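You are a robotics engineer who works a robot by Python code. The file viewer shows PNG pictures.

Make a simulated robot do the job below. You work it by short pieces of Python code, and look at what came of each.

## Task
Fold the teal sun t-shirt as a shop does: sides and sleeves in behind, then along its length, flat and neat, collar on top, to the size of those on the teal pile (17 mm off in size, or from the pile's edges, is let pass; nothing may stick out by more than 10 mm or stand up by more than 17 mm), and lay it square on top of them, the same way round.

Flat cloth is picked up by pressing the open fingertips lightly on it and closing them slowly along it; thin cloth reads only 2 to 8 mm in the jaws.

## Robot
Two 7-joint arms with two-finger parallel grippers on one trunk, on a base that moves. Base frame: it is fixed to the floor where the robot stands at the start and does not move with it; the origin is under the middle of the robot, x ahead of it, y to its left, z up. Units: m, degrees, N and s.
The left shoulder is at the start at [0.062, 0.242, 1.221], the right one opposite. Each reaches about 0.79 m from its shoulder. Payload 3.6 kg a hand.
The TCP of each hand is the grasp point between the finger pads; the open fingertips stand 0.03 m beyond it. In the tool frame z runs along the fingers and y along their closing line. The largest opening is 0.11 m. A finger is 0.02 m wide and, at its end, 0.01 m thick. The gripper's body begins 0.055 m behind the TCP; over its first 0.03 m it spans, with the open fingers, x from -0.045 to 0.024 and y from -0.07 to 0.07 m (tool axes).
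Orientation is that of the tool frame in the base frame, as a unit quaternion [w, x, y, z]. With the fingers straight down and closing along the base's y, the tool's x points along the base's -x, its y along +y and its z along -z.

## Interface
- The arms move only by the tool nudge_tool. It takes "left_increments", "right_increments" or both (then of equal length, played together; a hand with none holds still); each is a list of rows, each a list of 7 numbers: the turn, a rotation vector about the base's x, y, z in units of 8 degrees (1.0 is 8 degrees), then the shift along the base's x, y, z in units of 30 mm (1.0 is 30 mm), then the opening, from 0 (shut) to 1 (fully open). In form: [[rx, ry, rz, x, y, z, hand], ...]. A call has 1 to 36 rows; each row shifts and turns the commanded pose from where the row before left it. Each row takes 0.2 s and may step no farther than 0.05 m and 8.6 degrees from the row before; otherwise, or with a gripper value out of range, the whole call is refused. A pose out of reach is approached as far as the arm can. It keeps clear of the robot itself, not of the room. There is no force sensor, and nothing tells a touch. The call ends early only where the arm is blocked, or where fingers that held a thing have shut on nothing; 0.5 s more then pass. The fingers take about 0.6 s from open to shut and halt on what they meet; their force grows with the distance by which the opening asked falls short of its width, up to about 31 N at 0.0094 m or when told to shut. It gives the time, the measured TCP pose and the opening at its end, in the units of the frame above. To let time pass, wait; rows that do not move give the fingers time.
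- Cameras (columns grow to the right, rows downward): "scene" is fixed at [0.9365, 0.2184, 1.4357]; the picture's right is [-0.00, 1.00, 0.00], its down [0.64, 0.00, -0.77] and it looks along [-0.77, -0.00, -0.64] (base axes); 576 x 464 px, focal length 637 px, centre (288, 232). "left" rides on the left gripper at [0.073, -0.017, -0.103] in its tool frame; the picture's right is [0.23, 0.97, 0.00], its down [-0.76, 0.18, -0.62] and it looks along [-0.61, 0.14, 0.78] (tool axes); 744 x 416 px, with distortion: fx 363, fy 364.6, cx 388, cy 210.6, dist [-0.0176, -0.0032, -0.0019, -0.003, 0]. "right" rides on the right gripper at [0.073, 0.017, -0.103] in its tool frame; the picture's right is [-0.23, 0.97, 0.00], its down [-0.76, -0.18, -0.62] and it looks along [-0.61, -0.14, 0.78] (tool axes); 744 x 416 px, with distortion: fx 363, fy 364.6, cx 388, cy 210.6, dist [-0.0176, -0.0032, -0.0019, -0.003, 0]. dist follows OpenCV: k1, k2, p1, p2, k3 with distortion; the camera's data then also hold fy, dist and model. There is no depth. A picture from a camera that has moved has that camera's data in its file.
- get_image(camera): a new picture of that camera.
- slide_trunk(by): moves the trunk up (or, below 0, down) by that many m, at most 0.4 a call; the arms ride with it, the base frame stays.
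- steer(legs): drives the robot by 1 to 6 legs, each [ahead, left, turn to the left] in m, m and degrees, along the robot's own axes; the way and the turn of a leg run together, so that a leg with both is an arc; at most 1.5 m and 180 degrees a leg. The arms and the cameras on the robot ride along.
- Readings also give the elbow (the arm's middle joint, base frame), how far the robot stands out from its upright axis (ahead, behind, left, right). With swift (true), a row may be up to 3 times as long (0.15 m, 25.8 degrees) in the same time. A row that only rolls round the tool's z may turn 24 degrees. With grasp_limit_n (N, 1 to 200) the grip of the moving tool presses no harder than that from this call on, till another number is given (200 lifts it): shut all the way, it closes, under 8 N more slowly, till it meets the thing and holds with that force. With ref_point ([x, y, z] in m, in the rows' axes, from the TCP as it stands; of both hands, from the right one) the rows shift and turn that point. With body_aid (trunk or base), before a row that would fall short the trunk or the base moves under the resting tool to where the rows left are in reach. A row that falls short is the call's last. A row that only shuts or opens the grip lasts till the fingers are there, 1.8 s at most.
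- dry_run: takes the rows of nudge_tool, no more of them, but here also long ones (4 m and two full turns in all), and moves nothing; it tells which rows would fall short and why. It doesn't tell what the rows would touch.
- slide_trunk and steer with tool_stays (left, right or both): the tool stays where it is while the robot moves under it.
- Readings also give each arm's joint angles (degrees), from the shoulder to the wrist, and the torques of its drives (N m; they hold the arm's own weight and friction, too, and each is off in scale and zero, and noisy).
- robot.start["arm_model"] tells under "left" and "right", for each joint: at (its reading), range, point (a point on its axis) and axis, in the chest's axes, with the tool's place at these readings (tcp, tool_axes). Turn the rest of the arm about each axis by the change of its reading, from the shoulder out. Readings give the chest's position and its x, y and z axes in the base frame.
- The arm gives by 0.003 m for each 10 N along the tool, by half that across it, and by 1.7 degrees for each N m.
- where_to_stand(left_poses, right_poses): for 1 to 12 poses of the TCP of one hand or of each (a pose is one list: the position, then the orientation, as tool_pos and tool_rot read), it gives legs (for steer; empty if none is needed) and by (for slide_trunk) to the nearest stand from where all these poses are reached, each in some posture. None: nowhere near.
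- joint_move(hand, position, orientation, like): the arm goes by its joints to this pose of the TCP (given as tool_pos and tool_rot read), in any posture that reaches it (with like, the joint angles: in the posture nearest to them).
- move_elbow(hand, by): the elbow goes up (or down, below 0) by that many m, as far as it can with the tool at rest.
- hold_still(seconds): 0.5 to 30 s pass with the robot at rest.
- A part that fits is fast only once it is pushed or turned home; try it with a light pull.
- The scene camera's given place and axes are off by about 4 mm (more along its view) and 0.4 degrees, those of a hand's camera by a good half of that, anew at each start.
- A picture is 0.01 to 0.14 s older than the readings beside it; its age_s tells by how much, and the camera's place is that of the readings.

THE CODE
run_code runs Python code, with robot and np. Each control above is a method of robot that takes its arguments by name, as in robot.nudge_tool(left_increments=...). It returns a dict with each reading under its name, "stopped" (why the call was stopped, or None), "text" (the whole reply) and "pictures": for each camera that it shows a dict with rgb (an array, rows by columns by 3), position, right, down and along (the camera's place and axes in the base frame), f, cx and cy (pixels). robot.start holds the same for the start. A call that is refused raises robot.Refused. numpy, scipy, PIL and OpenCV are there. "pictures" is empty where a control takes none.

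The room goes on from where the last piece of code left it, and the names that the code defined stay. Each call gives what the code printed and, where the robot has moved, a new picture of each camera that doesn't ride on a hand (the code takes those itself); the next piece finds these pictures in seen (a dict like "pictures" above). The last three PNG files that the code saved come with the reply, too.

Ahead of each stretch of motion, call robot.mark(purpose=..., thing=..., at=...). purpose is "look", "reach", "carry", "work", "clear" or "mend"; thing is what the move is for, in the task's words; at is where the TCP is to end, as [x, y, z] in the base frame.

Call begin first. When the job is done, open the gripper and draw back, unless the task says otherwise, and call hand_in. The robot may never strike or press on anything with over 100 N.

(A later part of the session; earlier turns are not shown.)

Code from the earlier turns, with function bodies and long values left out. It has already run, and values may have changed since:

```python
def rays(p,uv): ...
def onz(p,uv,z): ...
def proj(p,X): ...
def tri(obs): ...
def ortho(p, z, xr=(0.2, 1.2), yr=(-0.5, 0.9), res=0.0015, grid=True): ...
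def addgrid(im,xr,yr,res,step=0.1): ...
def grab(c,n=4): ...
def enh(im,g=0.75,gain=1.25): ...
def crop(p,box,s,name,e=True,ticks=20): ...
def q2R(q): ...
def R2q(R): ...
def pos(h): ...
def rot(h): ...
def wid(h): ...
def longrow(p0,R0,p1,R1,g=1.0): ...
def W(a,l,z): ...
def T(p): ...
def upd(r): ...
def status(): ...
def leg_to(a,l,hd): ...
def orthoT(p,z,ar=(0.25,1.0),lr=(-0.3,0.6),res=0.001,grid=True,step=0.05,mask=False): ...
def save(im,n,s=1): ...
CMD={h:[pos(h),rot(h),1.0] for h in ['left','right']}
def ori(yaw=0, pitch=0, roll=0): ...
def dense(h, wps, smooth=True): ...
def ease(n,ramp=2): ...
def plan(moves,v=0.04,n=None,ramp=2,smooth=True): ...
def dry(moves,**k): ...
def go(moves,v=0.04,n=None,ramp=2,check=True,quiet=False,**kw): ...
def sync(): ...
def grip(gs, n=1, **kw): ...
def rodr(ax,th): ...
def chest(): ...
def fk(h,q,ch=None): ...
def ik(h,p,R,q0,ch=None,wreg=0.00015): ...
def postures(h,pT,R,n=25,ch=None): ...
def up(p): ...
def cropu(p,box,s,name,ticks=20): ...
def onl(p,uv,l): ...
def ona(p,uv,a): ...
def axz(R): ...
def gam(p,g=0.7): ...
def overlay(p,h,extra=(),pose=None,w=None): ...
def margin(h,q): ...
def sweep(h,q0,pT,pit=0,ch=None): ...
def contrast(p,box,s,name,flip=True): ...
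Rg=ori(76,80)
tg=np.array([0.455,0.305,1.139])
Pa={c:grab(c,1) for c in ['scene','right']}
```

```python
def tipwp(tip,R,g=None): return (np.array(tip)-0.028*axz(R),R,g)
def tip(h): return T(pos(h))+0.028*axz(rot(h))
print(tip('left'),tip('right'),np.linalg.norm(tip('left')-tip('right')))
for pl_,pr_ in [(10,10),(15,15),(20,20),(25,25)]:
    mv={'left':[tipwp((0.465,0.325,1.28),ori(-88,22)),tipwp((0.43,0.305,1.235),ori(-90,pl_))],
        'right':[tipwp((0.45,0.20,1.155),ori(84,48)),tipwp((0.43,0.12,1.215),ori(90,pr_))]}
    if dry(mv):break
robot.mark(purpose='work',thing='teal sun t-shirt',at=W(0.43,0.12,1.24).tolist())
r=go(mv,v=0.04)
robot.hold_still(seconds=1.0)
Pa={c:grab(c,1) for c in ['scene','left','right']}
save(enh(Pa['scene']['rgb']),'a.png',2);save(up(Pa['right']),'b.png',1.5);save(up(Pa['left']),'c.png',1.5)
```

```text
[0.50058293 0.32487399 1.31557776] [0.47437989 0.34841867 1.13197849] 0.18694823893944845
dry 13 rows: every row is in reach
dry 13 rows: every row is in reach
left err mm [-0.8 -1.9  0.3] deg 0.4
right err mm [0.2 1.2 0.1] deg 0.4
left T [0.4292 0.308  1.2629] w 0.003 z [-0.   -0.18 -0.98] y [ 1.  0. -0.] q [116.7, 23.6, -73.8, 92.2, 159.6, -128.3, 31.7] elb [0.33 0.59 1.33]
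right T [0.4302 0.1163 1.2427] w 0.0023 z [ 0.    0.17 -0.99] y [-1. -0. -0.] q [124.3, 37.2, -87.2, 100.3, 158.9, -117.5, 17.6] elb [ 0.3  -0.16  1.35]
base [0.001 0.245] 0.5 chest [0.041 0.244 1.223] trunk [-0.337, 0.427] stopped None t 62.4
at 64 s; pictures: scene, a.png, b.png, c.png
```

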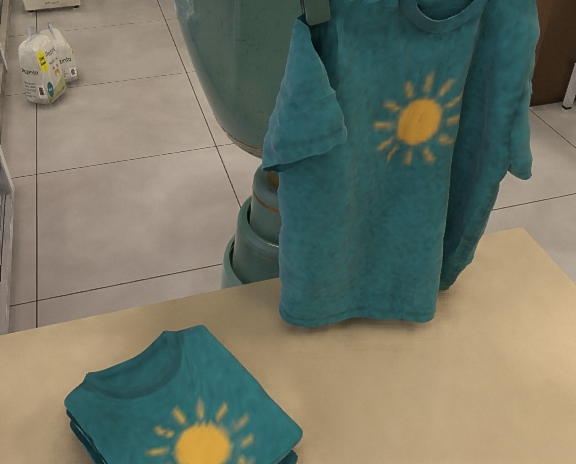

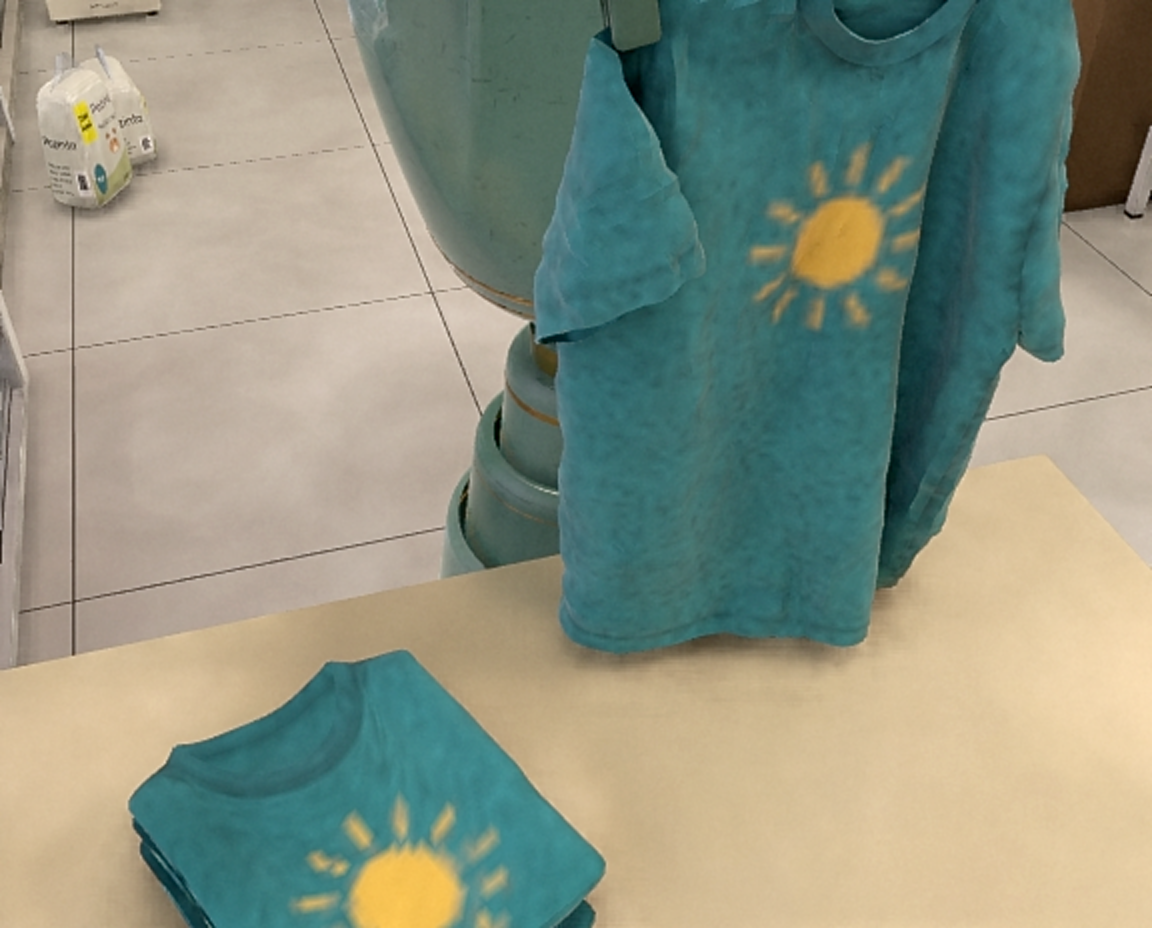

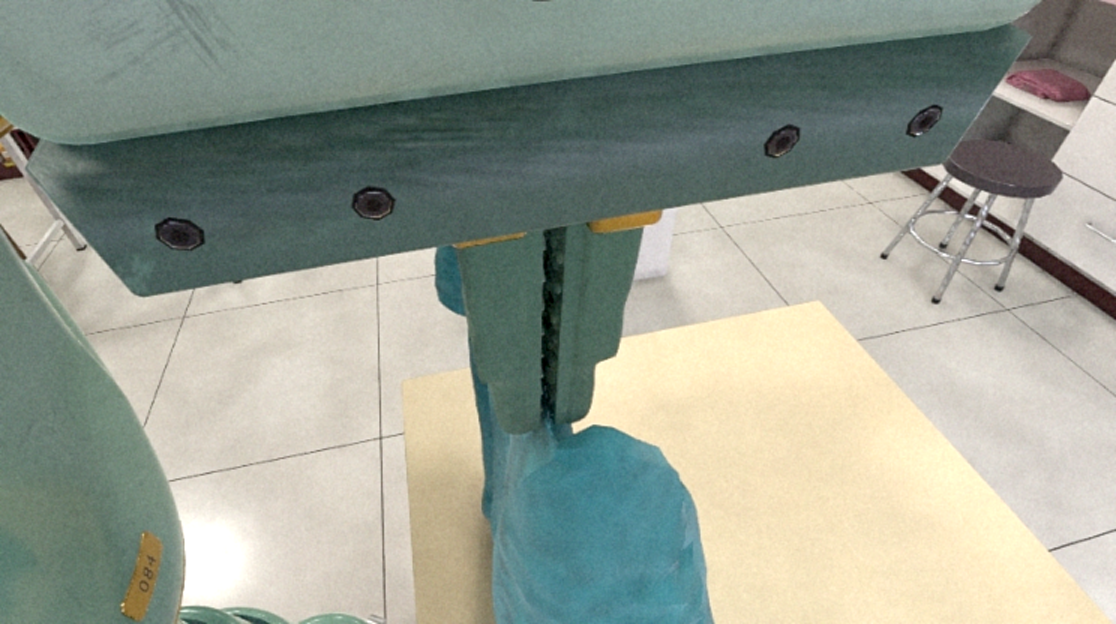

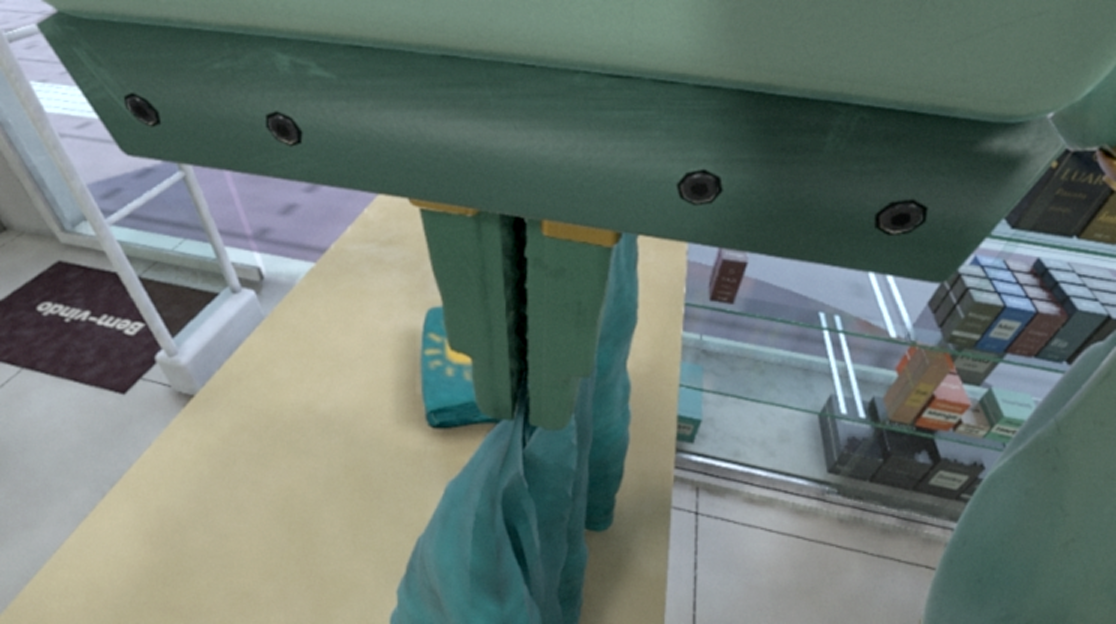

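```python
mv={'left':[tipwp((0.44,0.305,1.215),ori(-86,25)),tipwp((0.45,0.275,1.21),ori(-82,45))],
    'right':[tipwp((0.44,0.15,1.30),ori(84,20)),tipwp((0.45,0.17,1.36),ori(78,30))]}
robot.mark(purpose='work',thing='teal sun t-shirt',at=W(0.45,0.16,1.385).tolist())
r=go(mv,v=0.046,ramp=1)
grip({'left':0.4})
robot.mark(purpose='reach',thing='shoulder of the teal sun t-shirt',at=W(0.42,0.40,1.14).tolist())
r=go({'left':[((0.44,0.36,1.21),ori(-80,52),0.45),((0.42,0.40,1.14),ori(-78,66),0.5)]},v=0.046,ramp=1)
robot.hold_still(seconds=1.5)
P10={c:grab(c,1) for c in ['scene','left']}
save(enh(P10['scene']['rgb']),'a.png',2);save(up(P10['left']),'c.png',2)
```

```text
dry 6 rows: every row is in reach
left err mm [-0.8 -1.6  2.4] deg 0.4
right err mm [ 0.3  1.5 -1.9] deg 0.7
left T [0.4465 0.293  1.2322] w 0.003 z [ 0.1 -0.7 -0.7] y [0.99 0.14 0.  ] q [86.9, 32.5, -48.8, 107.9, 129.7, -98.2, 22.5] elb [0.33 0.64 1.19]
right T [0.4474 0.1578 1.3823] w 0.0023 z [ 0.1   0.48 -0.87] y [-0.98  0.2  -0.  ] q [119.7, 27.2, -59.0, 81.2, 161.3, -129.5, 38.8] elb [ 0.32 -0.11  1.35]
base [0.001 0.245] 0.5 chest [0.042 0.244 1.223] trunk [-0.337, 0.427] stopped None t 66.5
grip {'left': 0.0435} None
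dry 5 rows: every row is in reach
left err mm [-0.4 -1.3 -0.2] deg 0.3
left T [0.4196 0.3987 1.1398] w 0.0545 z [ 0.19 -0.89 -0.41] y [0.98 0.21 0.01] q [41.1, 52.9, -20.8, 123.9, 126.2, -74.5, -9.4] elb [0.19 0.73 1.08]
right T [0.447  0.1568 1.3839] w 0.0023 z [ 0.1   0.49 -0.87] y [-0.98  0.2  -0.  ] q [119.7, 27.5, -59.1, 81.3, 161.2, -129.1, 38.4] elb [ 0.32 -0.12  1.35]
base [0.001 0.245] 0.5 chest [0.041 0.244 1.223] trunk [-0.337, 0.427] stopped None t 69.4
at 71 s; pictures: scene, a.png, c.png
```

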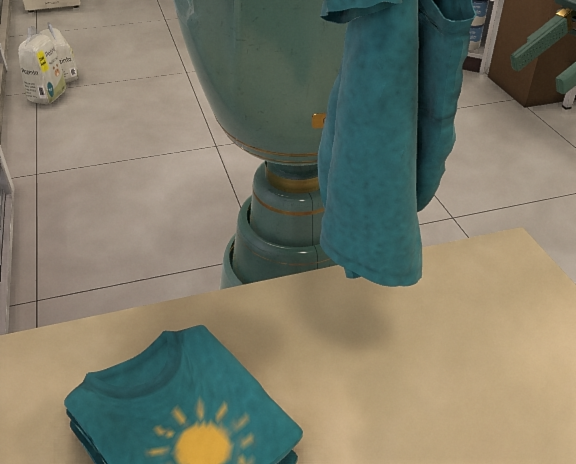

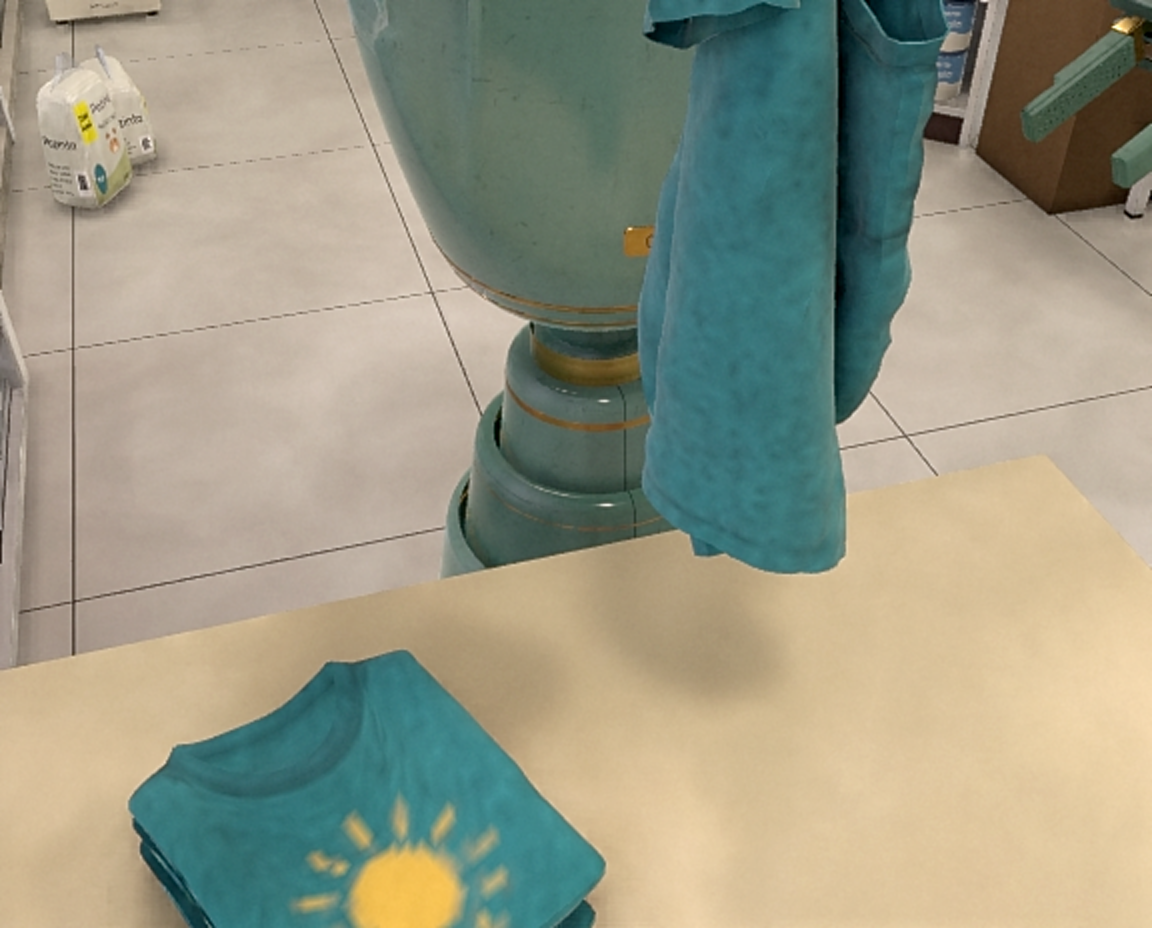

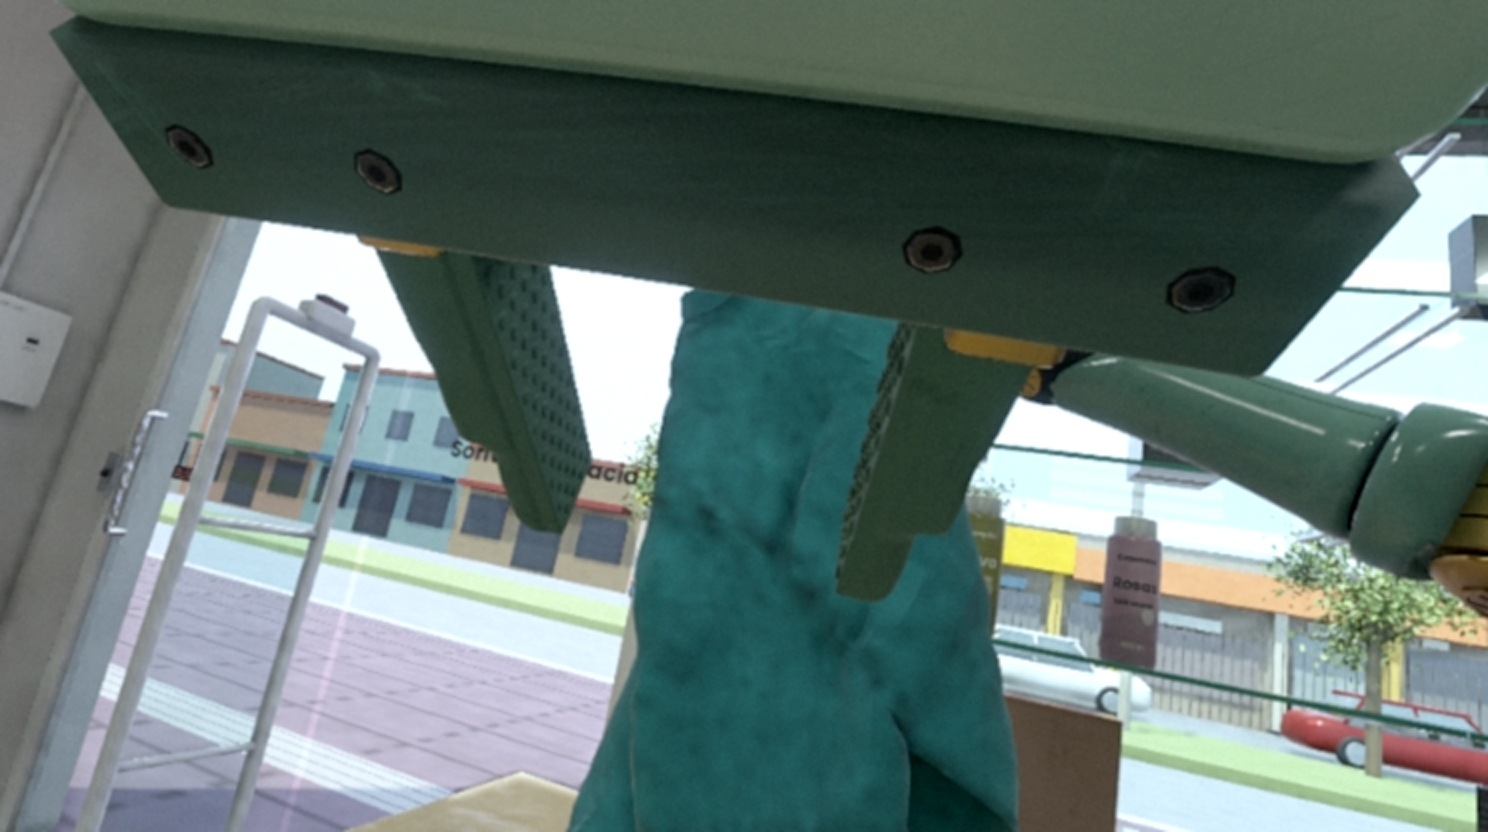

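```python
P10={c:grab(c,4) for c in ['scene','left']}
contrast(P10['left'],(225,0,470,275),4,'a.png')
contrast(P10['scene'],(380,0,500,230),5,'b.png',False)
crop(P10['scene'],(380,0,500,230),5,'c.png')
for u0,u1 in [((455,117),(400,158)),((445,118),(408,160)),((470,20),(395,270))]:
    X,e=tri([(P10['scene'],u0),(P10['left'],u1)]);print(u1,T(X).round(3),e)
```

```text
(400, 158) [0.485 0.242 1.135] [array([-2.8, -8.7]), array([ 8.4, -6.9])]
(408, 160) [0.496 0.225 1.139] [array([-1.9, -5.6]), array([ 5., -4.])]
(395, 270) [0.5   0.234 1.235] [array([ 2.7, -7.9]), array([ 2.1, -7. ])]
at 71 s; pictures: a.png, b.png, c.png
```

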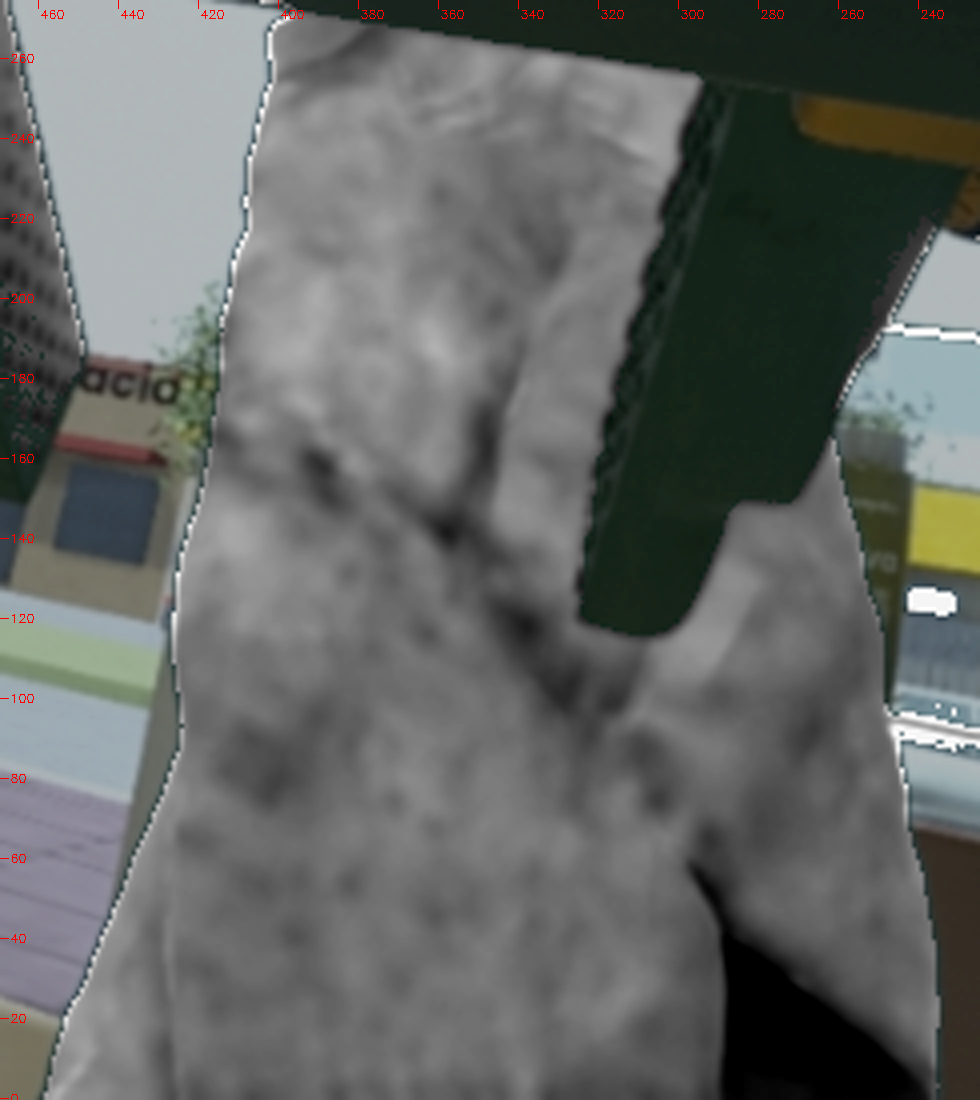

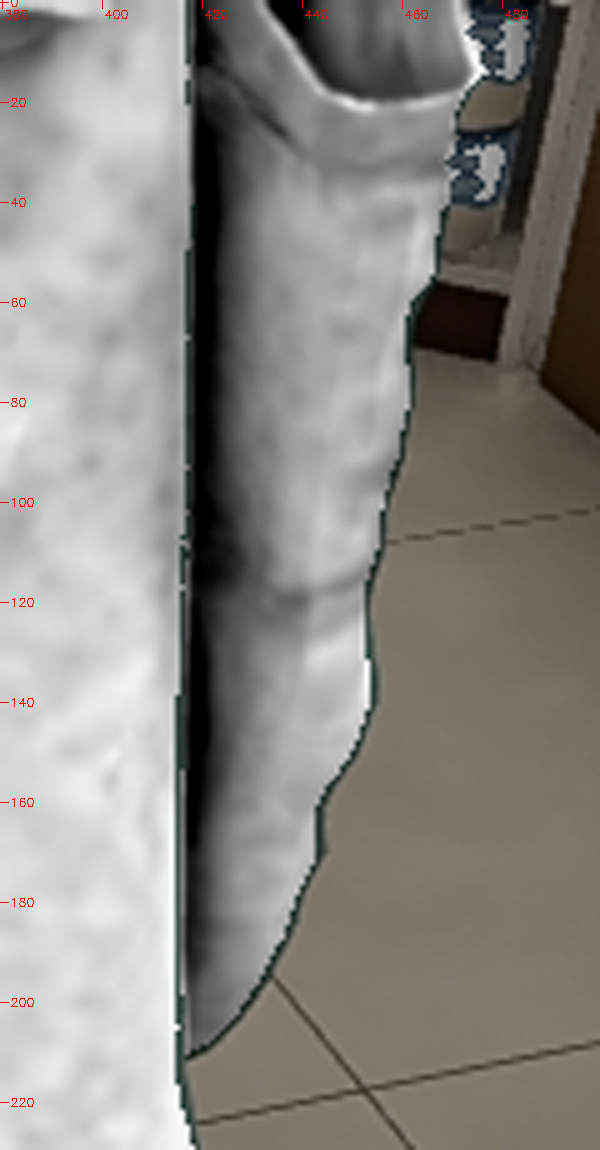

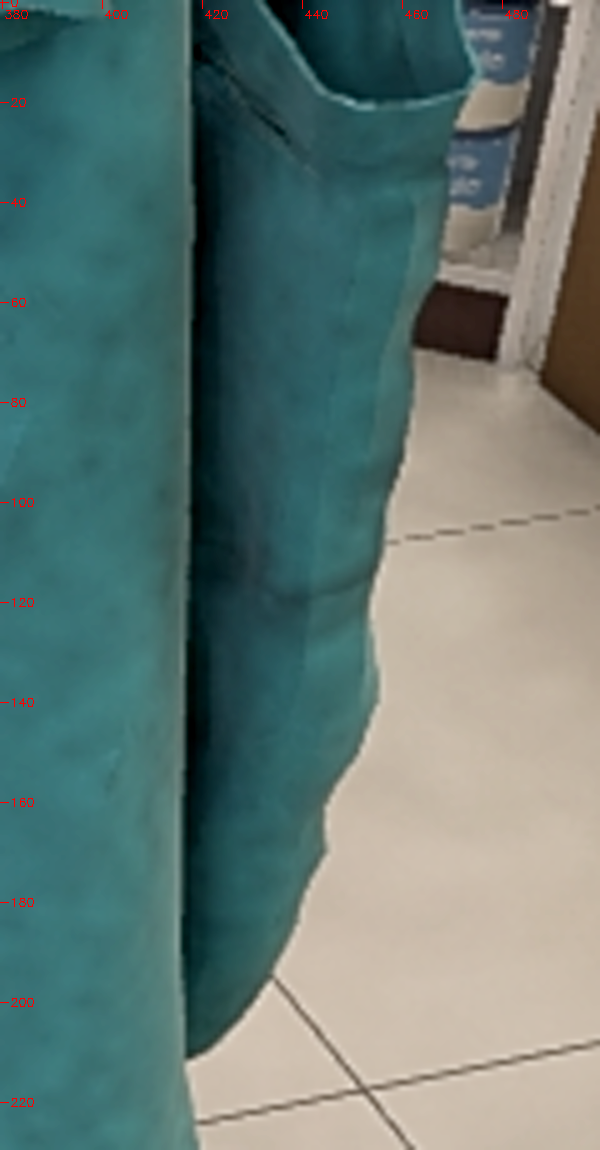

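```python
for yaw,pit in [(105,30),(120,30),(135,30),(150,30),(120,45),(140,50)]:
    for a in [0.45,0.40]:
        print(yaw,pit,a,end=' ');dry({'right':[tipwp((a,0.17,1.36),ori(yaw,pit))]})
for yaw,pit in [(-110,70),(-125,70),(-140,70)]:
    R_=ori(yaw,pit);print(yaw,pit,end=' ');dry({'left':[(np.array([0.48,0.22,1.14])-0.08*axz(R_),R_),((0.48,0.22,1.14),R_)]})
```

```text
105 30 0.45 dry 6 rows: right hand would fall short: row 3, 4, 5 (row 3: joint 5 at its end (1 is at the shoulder); short by 0.001 m and 6.0 degrees; another posture of the arm reaches the last pose; with body_aid the robot looks for a place from which the rows are in reach)
105 30 0.4 dry 6 rows: right hand would fall short: row 2, 3, 4, 5, 6 (row 2: joint 5 at its end (1 is at the shoulder); short by 0.004 m and 2.0 degrees; another posture of the arm reaches the last pose; with body_aid the robot looks for a place from which the rows are in reach)
120 30 0.45 dry 9 rows: right hand would fall short: row 3, 4, 5, 6, 7, 8 (row 3: joint 5 at its end (1 is at the shoulder); short by 0.001 m and 6.0 degrees; another posture of the arm reaches the last pose; with body_aid the robot looks for a place from which the rows are in reach)
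120 30 0.4 dry 9 rows: right hand would fall short: row 3, 4, 5, 6, 7, 8 (row 3: joint 5 at its end (1 is at the shoulder); short by 0.006 m and 5.0 degrees; another posture of the arm reaches the last pose; with body_aid the robot looks for a place from which the rows are in reach)
135 30 0.45 dry 11 rows: right hand would fall short: row 3, 4, 5, 6, 7, 8, 9, 10 (row 3: joint 5 at its end (1 is at the shoulder); short by 0.001 m and 6.0 degrees; another posture of the arm reaches the last pose; with body_aid the robot looks for a place from which the rows are in reach)
135 30 0.4 dry 11 rows: right hand would fall short: row 3, 4, 5, 6, 7, 8, 9, 10 (row 3: joint 5 at its end (1 is at the shoulder); short by 0.005 m and 6.0 degrees; another posture of the arm reaches the last pose; with body_aid the robot looks for a place from which the rows are in reach)
150 30 0.45 dry 13 rows: right hand would fall short: row 3, 4, 5, 6, 7, 8, 9, 10, 11, 12 (row 3: joint 5 at its end (1 is at the shoulder); short by 0.001 m and 6.0 degrees; the last pose is in reach with the trunk moved by 0.15 m; with body_aid the robot looks for a place from which the rows are in reach)
150 30 0.4 dry 13 rows: right hand would fall short: row 3, 4, 5, 6, 7, 8, 9, 10, 11, 12 (row 3: joint 5 at its end (1 is at the shoulder); short by 0.005 m and 7.0 degrees; another posture of the arm reaches the last pose; with body_aid the robot looks for a place from which the rows are in reach)
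120 45 0.45 dry 9 rows: right hand would fall short: row 3, 4, 5, 6, 7, 8 (row 3: joint 5 at its end (1 is at the shoulder); short by 0.0 m and 4.0 degrees; another posture of the arm reaches the last pose; with body_aid the robot looks for a place from which the rows are in reach)
120 45 0.4 dry 9 rows: right hand would fall short: row 3, 4, 5, 6, 7, 8 (row 3: joint 5 at its end (1 is at the shoulder); short by 0.005 m and 5.0 degrees; another posture of the arm reaches the last pose; with body_aid the robot looks for a place from which the rows are in reach)
140 50 0.45 dry 12 rows: right hand would fall short: row 3, 4, 5, 6, 7, 8, 9, 10, 11 (row 3: joint 5 at its end (1 is at the shoulder); short by 0.001 m and 6.0 degrees; the last pose is in reach with the trunk moved by 0.05 m; with body_aid the robot looks for a place from which the rows are in reach)
140 50 0.4 dry 12 rows: right hand would fall short: row 3, 4, 5, 6, 7, 8, 9, 10, 11 (row 3: joint 5 at its end (1 is at the shoulder); short by 0.003 m and 6.0 degrees; another posture of the arm reaches the last pose; with body_aid the robot looks for a place from which the rows are in reach)
-110 70 dry 9 rows: every row is in reach
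-125 70 dry 11 rows: left hand would fall short: row 8 (row 8: joint 5 at its end (1 is at the shoulder); short by 0.006 m and 2.0 degrees; another posture of the arm reaches the last pose; with body_aid the robot looks for a place from which the rows are in reach)
-140 70 dry 14 rows: left hand would fall short: row 8, 9, 10, 11 (row 8: joint 5 at its end (1 is at the shoulder); short by 0.005 m and 3.0 degrees; another posture of the arm reaches the last pose; with body_aid the robot looks for a place from which the rows are in reach)
at 71 s; pictures: scene
```

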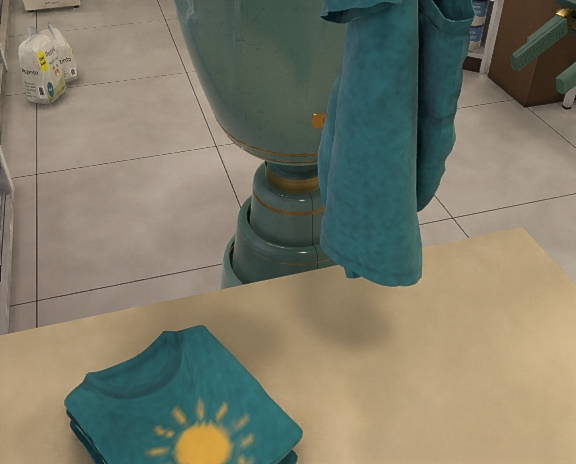

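```python
for yaw,pit in [(110,35),(125,35),(140,35),(125,50),(140,50)]:
    for a,l in [(0.45,0.17),(0.42,0.2)]:
        print(yaw,pit,a,end=' ');dry({'right':[tipwp((a,l,1.27),ori(82,pit)),tipwp((a,l,1.255),ori(yaw,pit))]})
for yaw,pit in [(-100,70),(-110,70),(-120,80),(-130,85)]:
    R_=ori(yaw,pit);print(yaw,pit,end=' ');dry({'left':[(np.array([0.47,0.24,1.03])-0.08*axz(R_),R_),((0.47,0.24,1.03),R_)]})
```

```text
110 35 0.45 dry 9 rows: every row is in reach
110 35 0.42 dry 9 rows: every row is in reach
125 35 0.45 dry 11 rows: right hand would fall short: row 8, 9, 10 (row 8: joint 5 at its end (1 is at the shoulder); short by 0.001 m and 3.0 degrees; another posture of the arm reaches the last pose; with body_aid the robot looks for a place from which the rows are in reach)
125 35 0.42 dry 11 rows: right hand would fall short: row 9, 10 (row 9: joint 5 at its end (1 is at the shoulder); short by 0.002 m and 4.0 degrees; another posture of the arm reaches the last pose; with body_aid the robot looks for a place from which the rows are in reach)
140 35 0.45 dry 13 rows: right hand would fall short: row 8, 9, 10, 11, 12 (row 8: joint 5 at its end (1 is at the shoulder); short by 0.001 m and 5.0 degrees; another posture of the arm reaches the last pose; with body_aid the robot looks for a place from which the rows are in reach)
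140 35 0.42 dry 13 rows: right hand would fall short: row 9, 10, 11, 12 (row 9: joint 5 at its end (1 is at the shoulder); short by 0.001 m and 5.0 degrees; another posture of the arm reaches the last pose; with body_aid the robot looks for a place from which the rows are in reach)
125 50 0.45 dry 12 rows: right hand would fall short: row 10, 11 (row 10: joint 5 at its end (1 is at the shoulder); short by 0.002 m and 6.0 degrees; another posture of the arm reaches the last pose; with body_aid the robot looks for a place from which the rows are in reach)
125 50 0.42 dry 12 rows: right hand would fall short: row 11 (row 11: joint 5 at its end (1 is at the shoulder); short by 0.003 m and 4.0 degrees; another posture of the arm reaches the last pose; with body_aid the robot looks for a place from which the rows are in reach)
140 50 0.45 dry 14 rows: right hand would fall short: row 9, 10, 11, 12, 13 (row 9: joint 5 at its end (1 is at the shoulder); short by 0.001 m and 3.0 degrees; another posture of the arm reaches the last pose; with body_aid the robot looks for a place from which the rows are in reach)
140 50 0.42 dry 14 rows: right hand would fall short: row 10, 11, 12, 13 (row 10: joint 5 at its end (1 is at the shoulder); short by 0.001 m and 3.0 degrees; another posture of the arm reaches the last pose; with body_aid the robot looks for a place from which the rows are in reach)
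-100 70 dry 8 rows: every row is in reach
-110 70 dry 9 rows: every row is in reach
-120 80 dry 11 rows: every row is in reach
-130 85 dry 13 rows: left hand would fall short: row 9, 10 (row 9: joint 5 at its end (1 is at the shoulder); short by 0.01 m and 5.0 degrees; another posture of the arm reaches the last pose; with body_aid the robot looks for a place from which the rows are in reach)
at 71 s; pictures: scene
```

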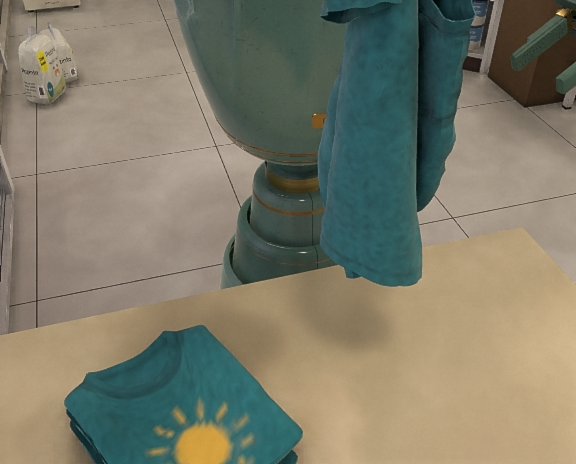

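```python
Rg=ori(-114,76);tg=np.array([0.44,0.262,1.04]);pre=tg-0.115*axz(Rg)
for yaw,pit in [(116,42),(112,40),(110,35)]:
    mv={'right':[tipwp((0.44,0.18,1.285),ori(86,pit)),tipwp((0.43,0.19,1.26),ori(yaw,pit))],'left':[((0.46,0.395,1.09),ori(-95,70),0.45),(pre,Rg,0.42)]}
    if dry(mv):break
robot.mark(purpose='reach',thing='shoulder of the teal sun t-shirt',at=W(*pre).tolist())
r=go(mv,v=0.04)
robot.hold_still(seconds=1.5)
P11={c:grab(c,3) for c in ['scene','left']}
contrast(P11['left'],(250,0,520,275),4,'a.png')
crop(P11['scene'],(350,0,560,330),3,'b.png')
save(up(P11['left']),'c.png',1.5)
```

```text
dry 9 rows: every row is in reach
dry 9 rows: every row is in reach
right err mm [-0.  -1.6 -0. ] deg 3.1
left err mm [-0.5 -1.1  0.4] deg 0.2
left T [0.4849 0.3629 1.0682] w 0.0476 z [-0.39 -0.89 -0.24] y [ 0.91 -0.4   0.  ] q [57.4, 28.9, -38.2, 74.4, 162.8, -115.3, -37.7] elb [0.29 0.62 1.06]
right T [0.4382 0.1715 1.2808] w 0.0023 z [-0.26  0.62 -0.74] y [-0.92 -0.39 -0.  ] q [96.1, 28.2, -49.5, 88.3, 164.0, -124.0, 4.8] elb [ 0.35 -0.12  1.24]
base [0.001 0.245] 0.5 chest [0.042 0.244 1.223] trunk [-0.337, 0.427] stopped None t 73.6
at 75 s; pictures: scene, a.png, b.png, c.png
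```

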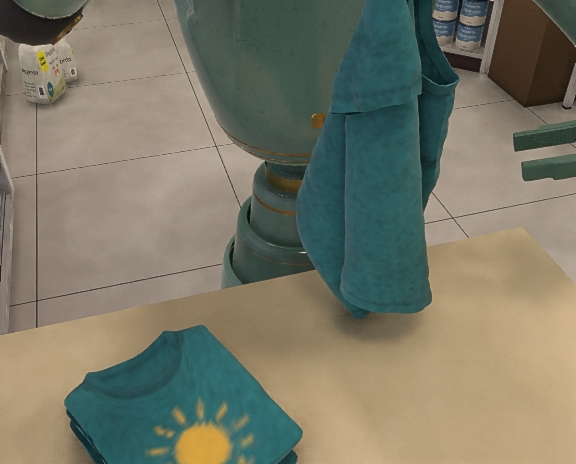

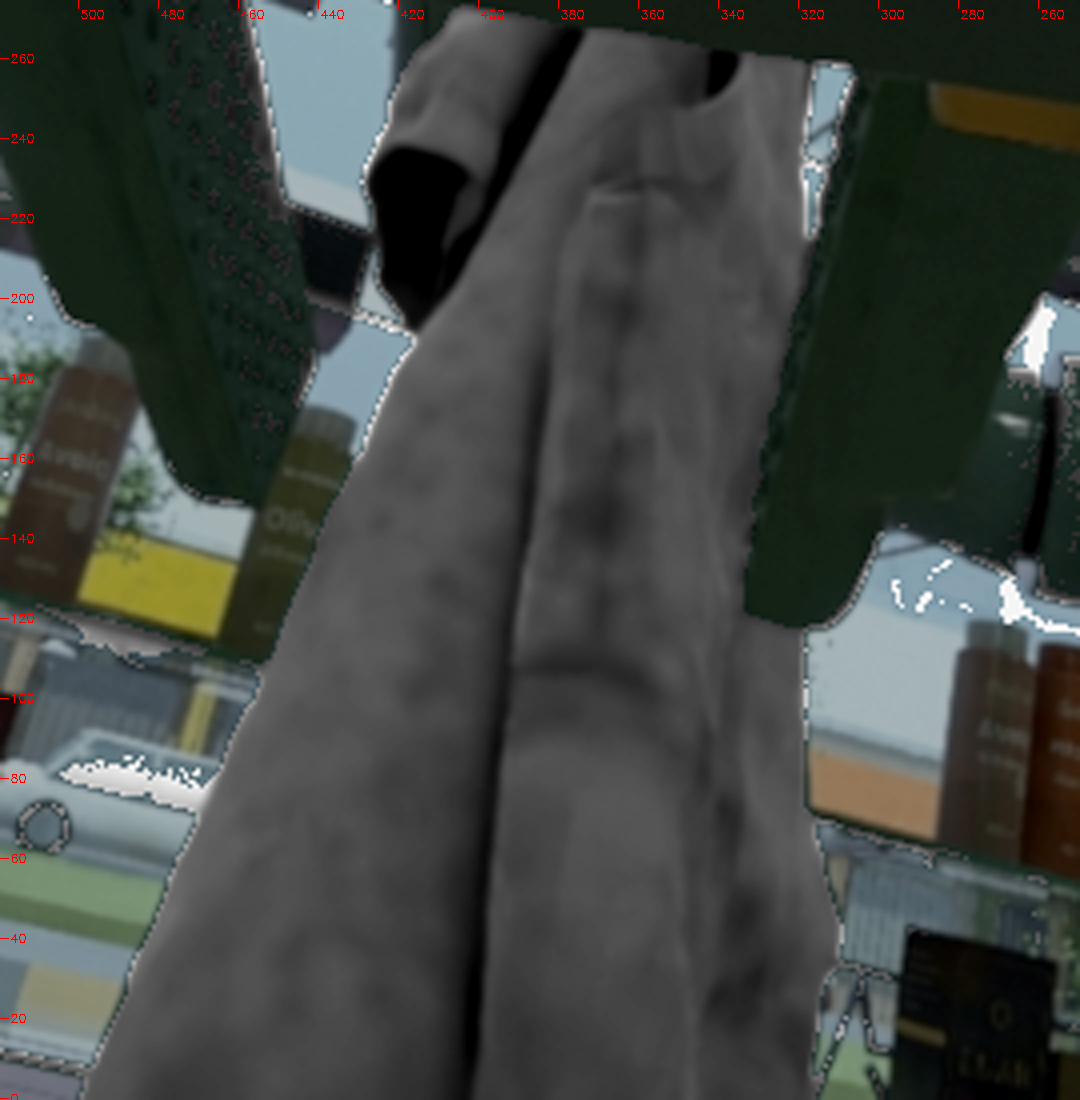

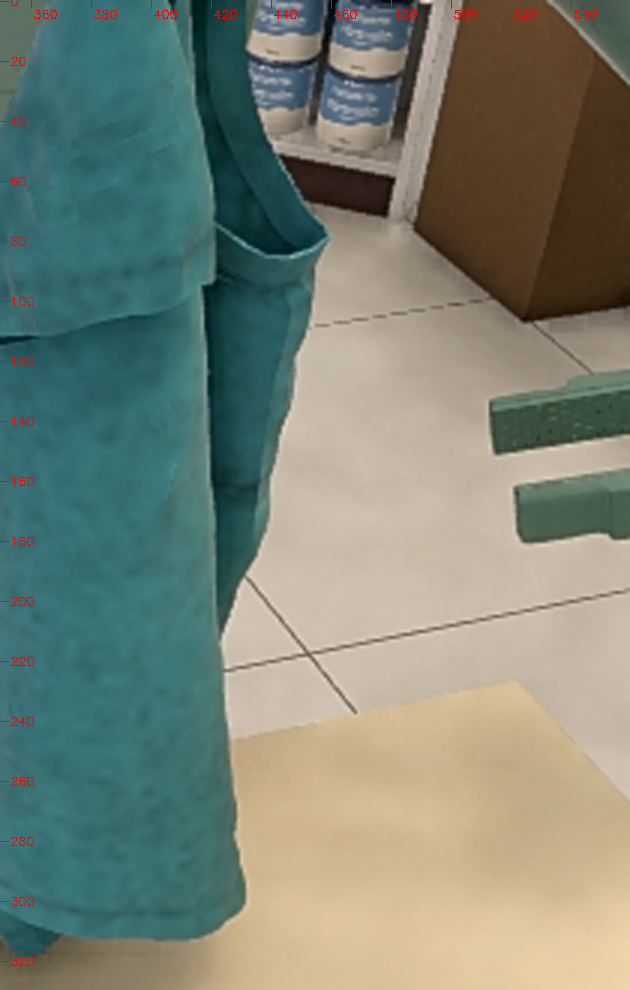

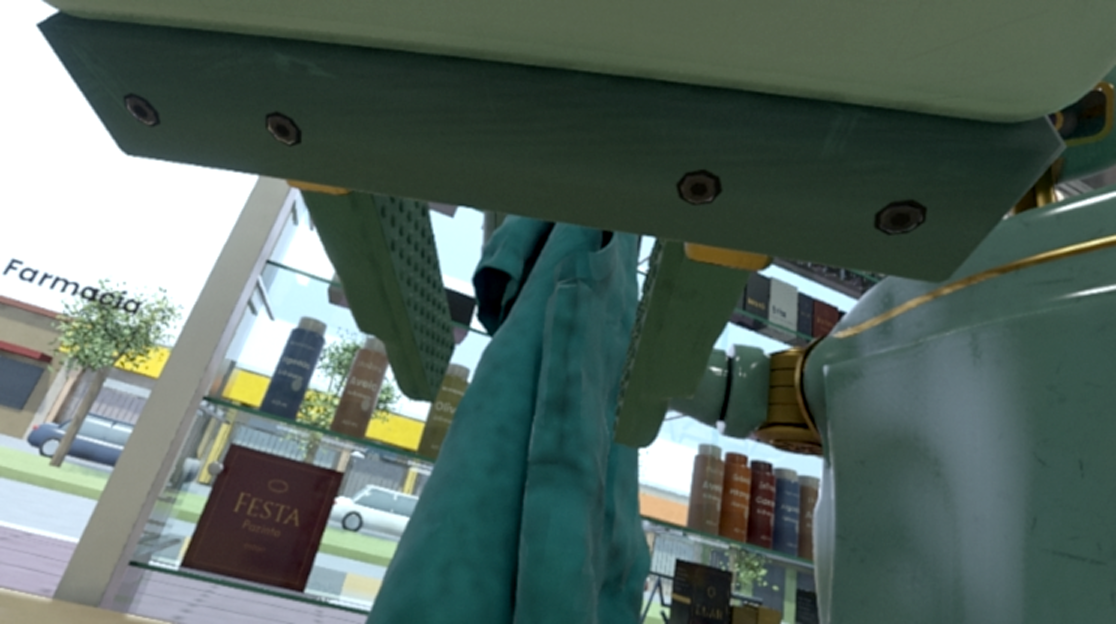

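```python
CMD['right']=[pos('right'),rot('right'),0.0]
for u0,u1 in [((437,163),(372,106)),((424,162),(391,107)),((452,83),(352,248)),((447,95),(362,226))]:
    X,e=tri([(P11['scene'],u0),(P11['left'],u1)]);print(u1,T(X).round(3),e)
Rl=rot('left');tips=np.array([pos('left')+Rl.apply([0,s*(wid('left')/2+0.005),0.03]) for s in (-1,1)])
print(T(tips).round(3),proj(P11['scene'],tips)[0].round(1))
for l in [0.24,0.25,0.26]: print(onl(P11['left'],[(393,115),(370,115),(345,115),(320,115)],l).round(3).tolist())
```

```text
(372, 106) [0.439 0.265 1.048] [array([ 1.4, -7.4]), array([  9.6, -10.3])]
(391, 107) [0.443 0.246 1.052] [array([ 0.7, -4.4]), array([ 5.3, -5.5])]
(352, 248) [0.443 0.266 1.145] [array([ 4.1, -6.3]), array([ 5.1, -9.2])]
(362, 226) [0.445 0.261 1.131] [array([ 2.6, -4.7]), array([ 4. , -6.4])]
[[0.447 0.348 1.061]
 [0.5   0.325 1.061]] [[510.7 137.9]
 [518.8 166.8]]
[[0.44, 0.24, 1.061], [0.424, 0.24, 1.066], [0.406, 0.24, 1.071], [0.387, 0.24, 1.076]]
[[0.444, 0.25, 1.06], [0.428, 0.25, 1.064], [0.411, 0.25, 1.069], [0.392, 0.25, 1.074]]
[[0.447, 0.26, 1.058], [0.432, 0.26, 1.062], [0.415, 0.26, 1.067], [0.398, 0.26, 1.071]]
at 75 s; pictures: none, as the robot has not moved
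```

```python
Rg=ori(-110,76);tg=np.array([0.432,0.258,1.062])
robot.mark(purpose='reach',thing='shoulder of the teal sun t-shirt',at=W(*tg).tolist())
r=go({'left':[(tg-0.05*axz(Rg),Rg,0.40),(tg,Rg,0.40)]},v=0.035,ramp=1)
Pa={c:grab(c,1) for c in ['scene','left']}
cropu(gam(Pa['left']),(250,0,520,270),4,'a.png')
crop(Pa['scene'],(370,40,546,240),4,'b.png')
```

```text
dry 5 rows: every row is in reach
left err mm [-0.7 -1.3  0.6] deg 0.3
left T [0.4313 0.2567 1.0626] w 0.0414 z [-0.33 -0.91 -0.24] y [ 0.94 -0.34 -0.  ] q [48.0, 22.2, -37.9, 93.9, 140.1, -93.0, -34.4] elb [0.27 0.59 1.01]
right T [0.4387 0.1718 1.2806] w 0.0023 z [-0.26  0.62 -0.74] y [-0.92 -0.39 -0.  ] q [96.1, 28.1, -49.5, 88.2, 163.9, -124.0, 4.8] elb [ 0.35 -0.12  1.24]
base [0.001 0.245] 0.5 chest [0.041 0.244 1.223] trunk [-0.337, 0.427] stopped None t 76.8
at 77 s; pictures: scene, a.png, b.png
```

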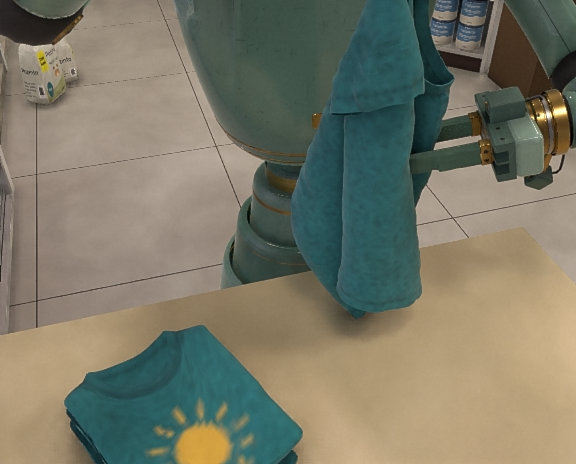

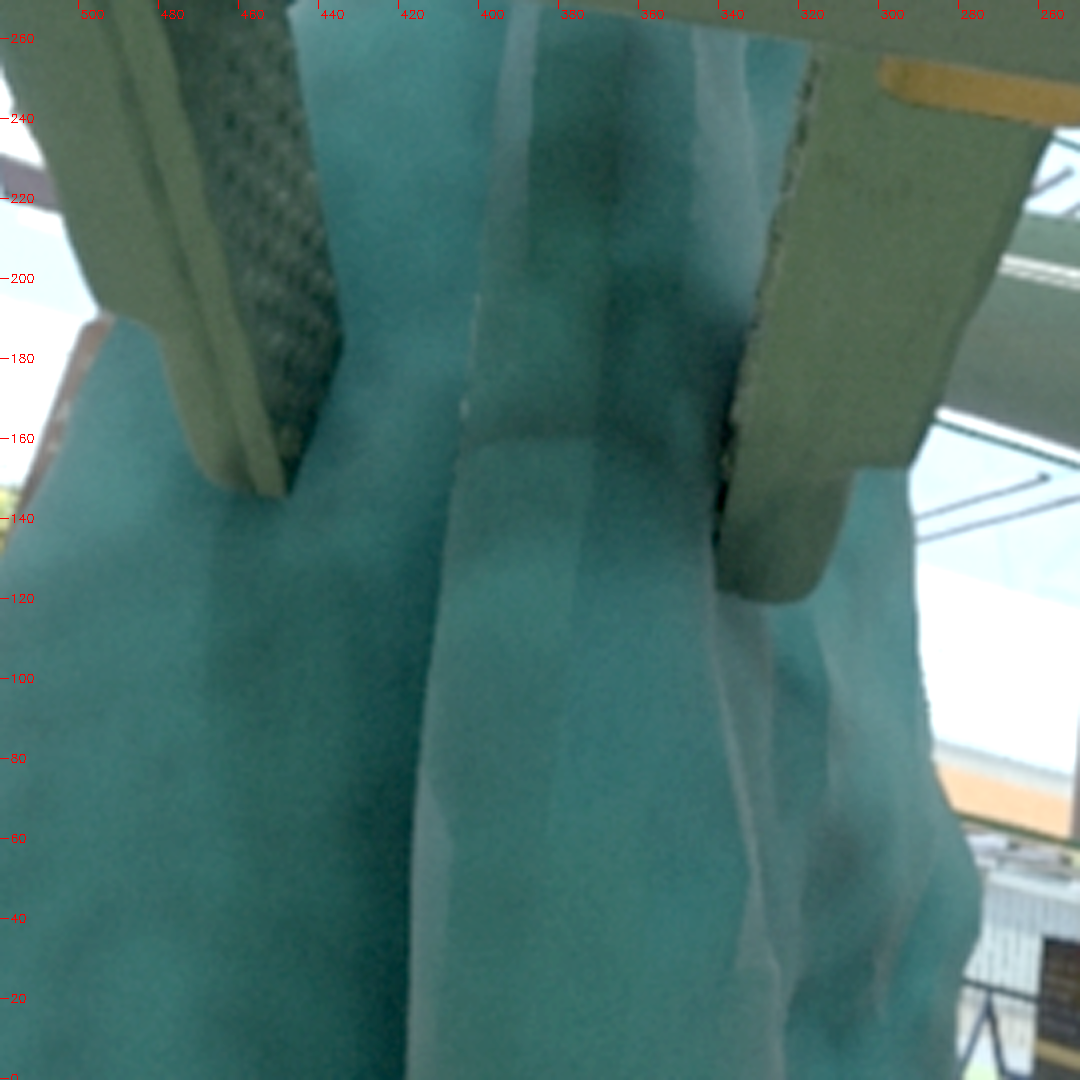

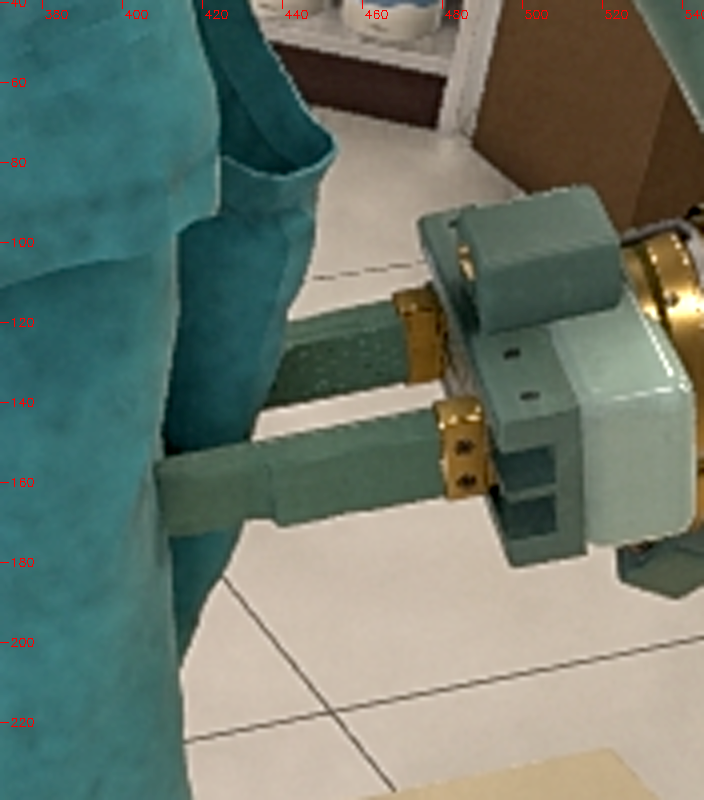

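```python
r=go({'left':[((0.428,0.263,1.063),Rg,0.0)]},n=3,ramp=0,quiet=True)
grip({'left':0.0})
print(tip('left'),tip('right'))
assert wid('left')>0.0012
mv={'left':[tipwp((0.42,0.33,1.12),ori(-92,48)),tipwp((0.40,0.385,1.205),ori(-80,8))],
    'right':[tipwp((0.42,0.155,1.235),ori(95,28)),tipwp((0.40,0.135,1.205),ori(75,8))]}
robot.mark(purpose='work',thing='teal sun t-shirt',at=W(0.40,0.385,1.23).tolist())
r=go(mv,v=0.04)
robot.hold_still(seconds=1.0)
Pa={c:grab(c,1) for c in ['scene','left','right']}
save(enh(Pa['scene']['rgb']),'a.png',2);save(up(Pa['right']),'b.png',1.5);save(up(Pa['left']),'c.png',1.5)
```

```text
dry 3 rows: every row is in reach
grip {'left': 0.0025} None
[0.41839993 0.23637575 1.05576682] [0.4315737  0.18908516 1.25982031]
dry 13 rows: every row is in reach
left err mm [-1.  -1.7 -0. ] deg 0.2
right err mm [-0.2  0.3  0.2] deg 0.4
left T [0.3984 0.3872 1.2327] w 0.0025 z [ 0.03 -0.14 -0.99] y [0.98 0.17 0.  ] q [114.6, 39.1, -73.4, 108.9, 160.2, -128.8, 42.2] elb [0.3  0.66 1.31]
right T [0.3988 0.1315 1.2329] w 0.0023 z [ 0.04  0.13 -0.99] y [-0.97  0.26 -0.01] q [116.9, 35.7, -75.9, 108.7, 157.7, -125.0, 48.3] elb [ 0.32 -0.15  1.32]
base [0.001 0.245] 0.5 chest [0.042 0.244 1.222] trunk [-0.337, 0.427] stopped None t 83.6
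at 85 s; pictures: scene, a.png, b.png, c.png
```

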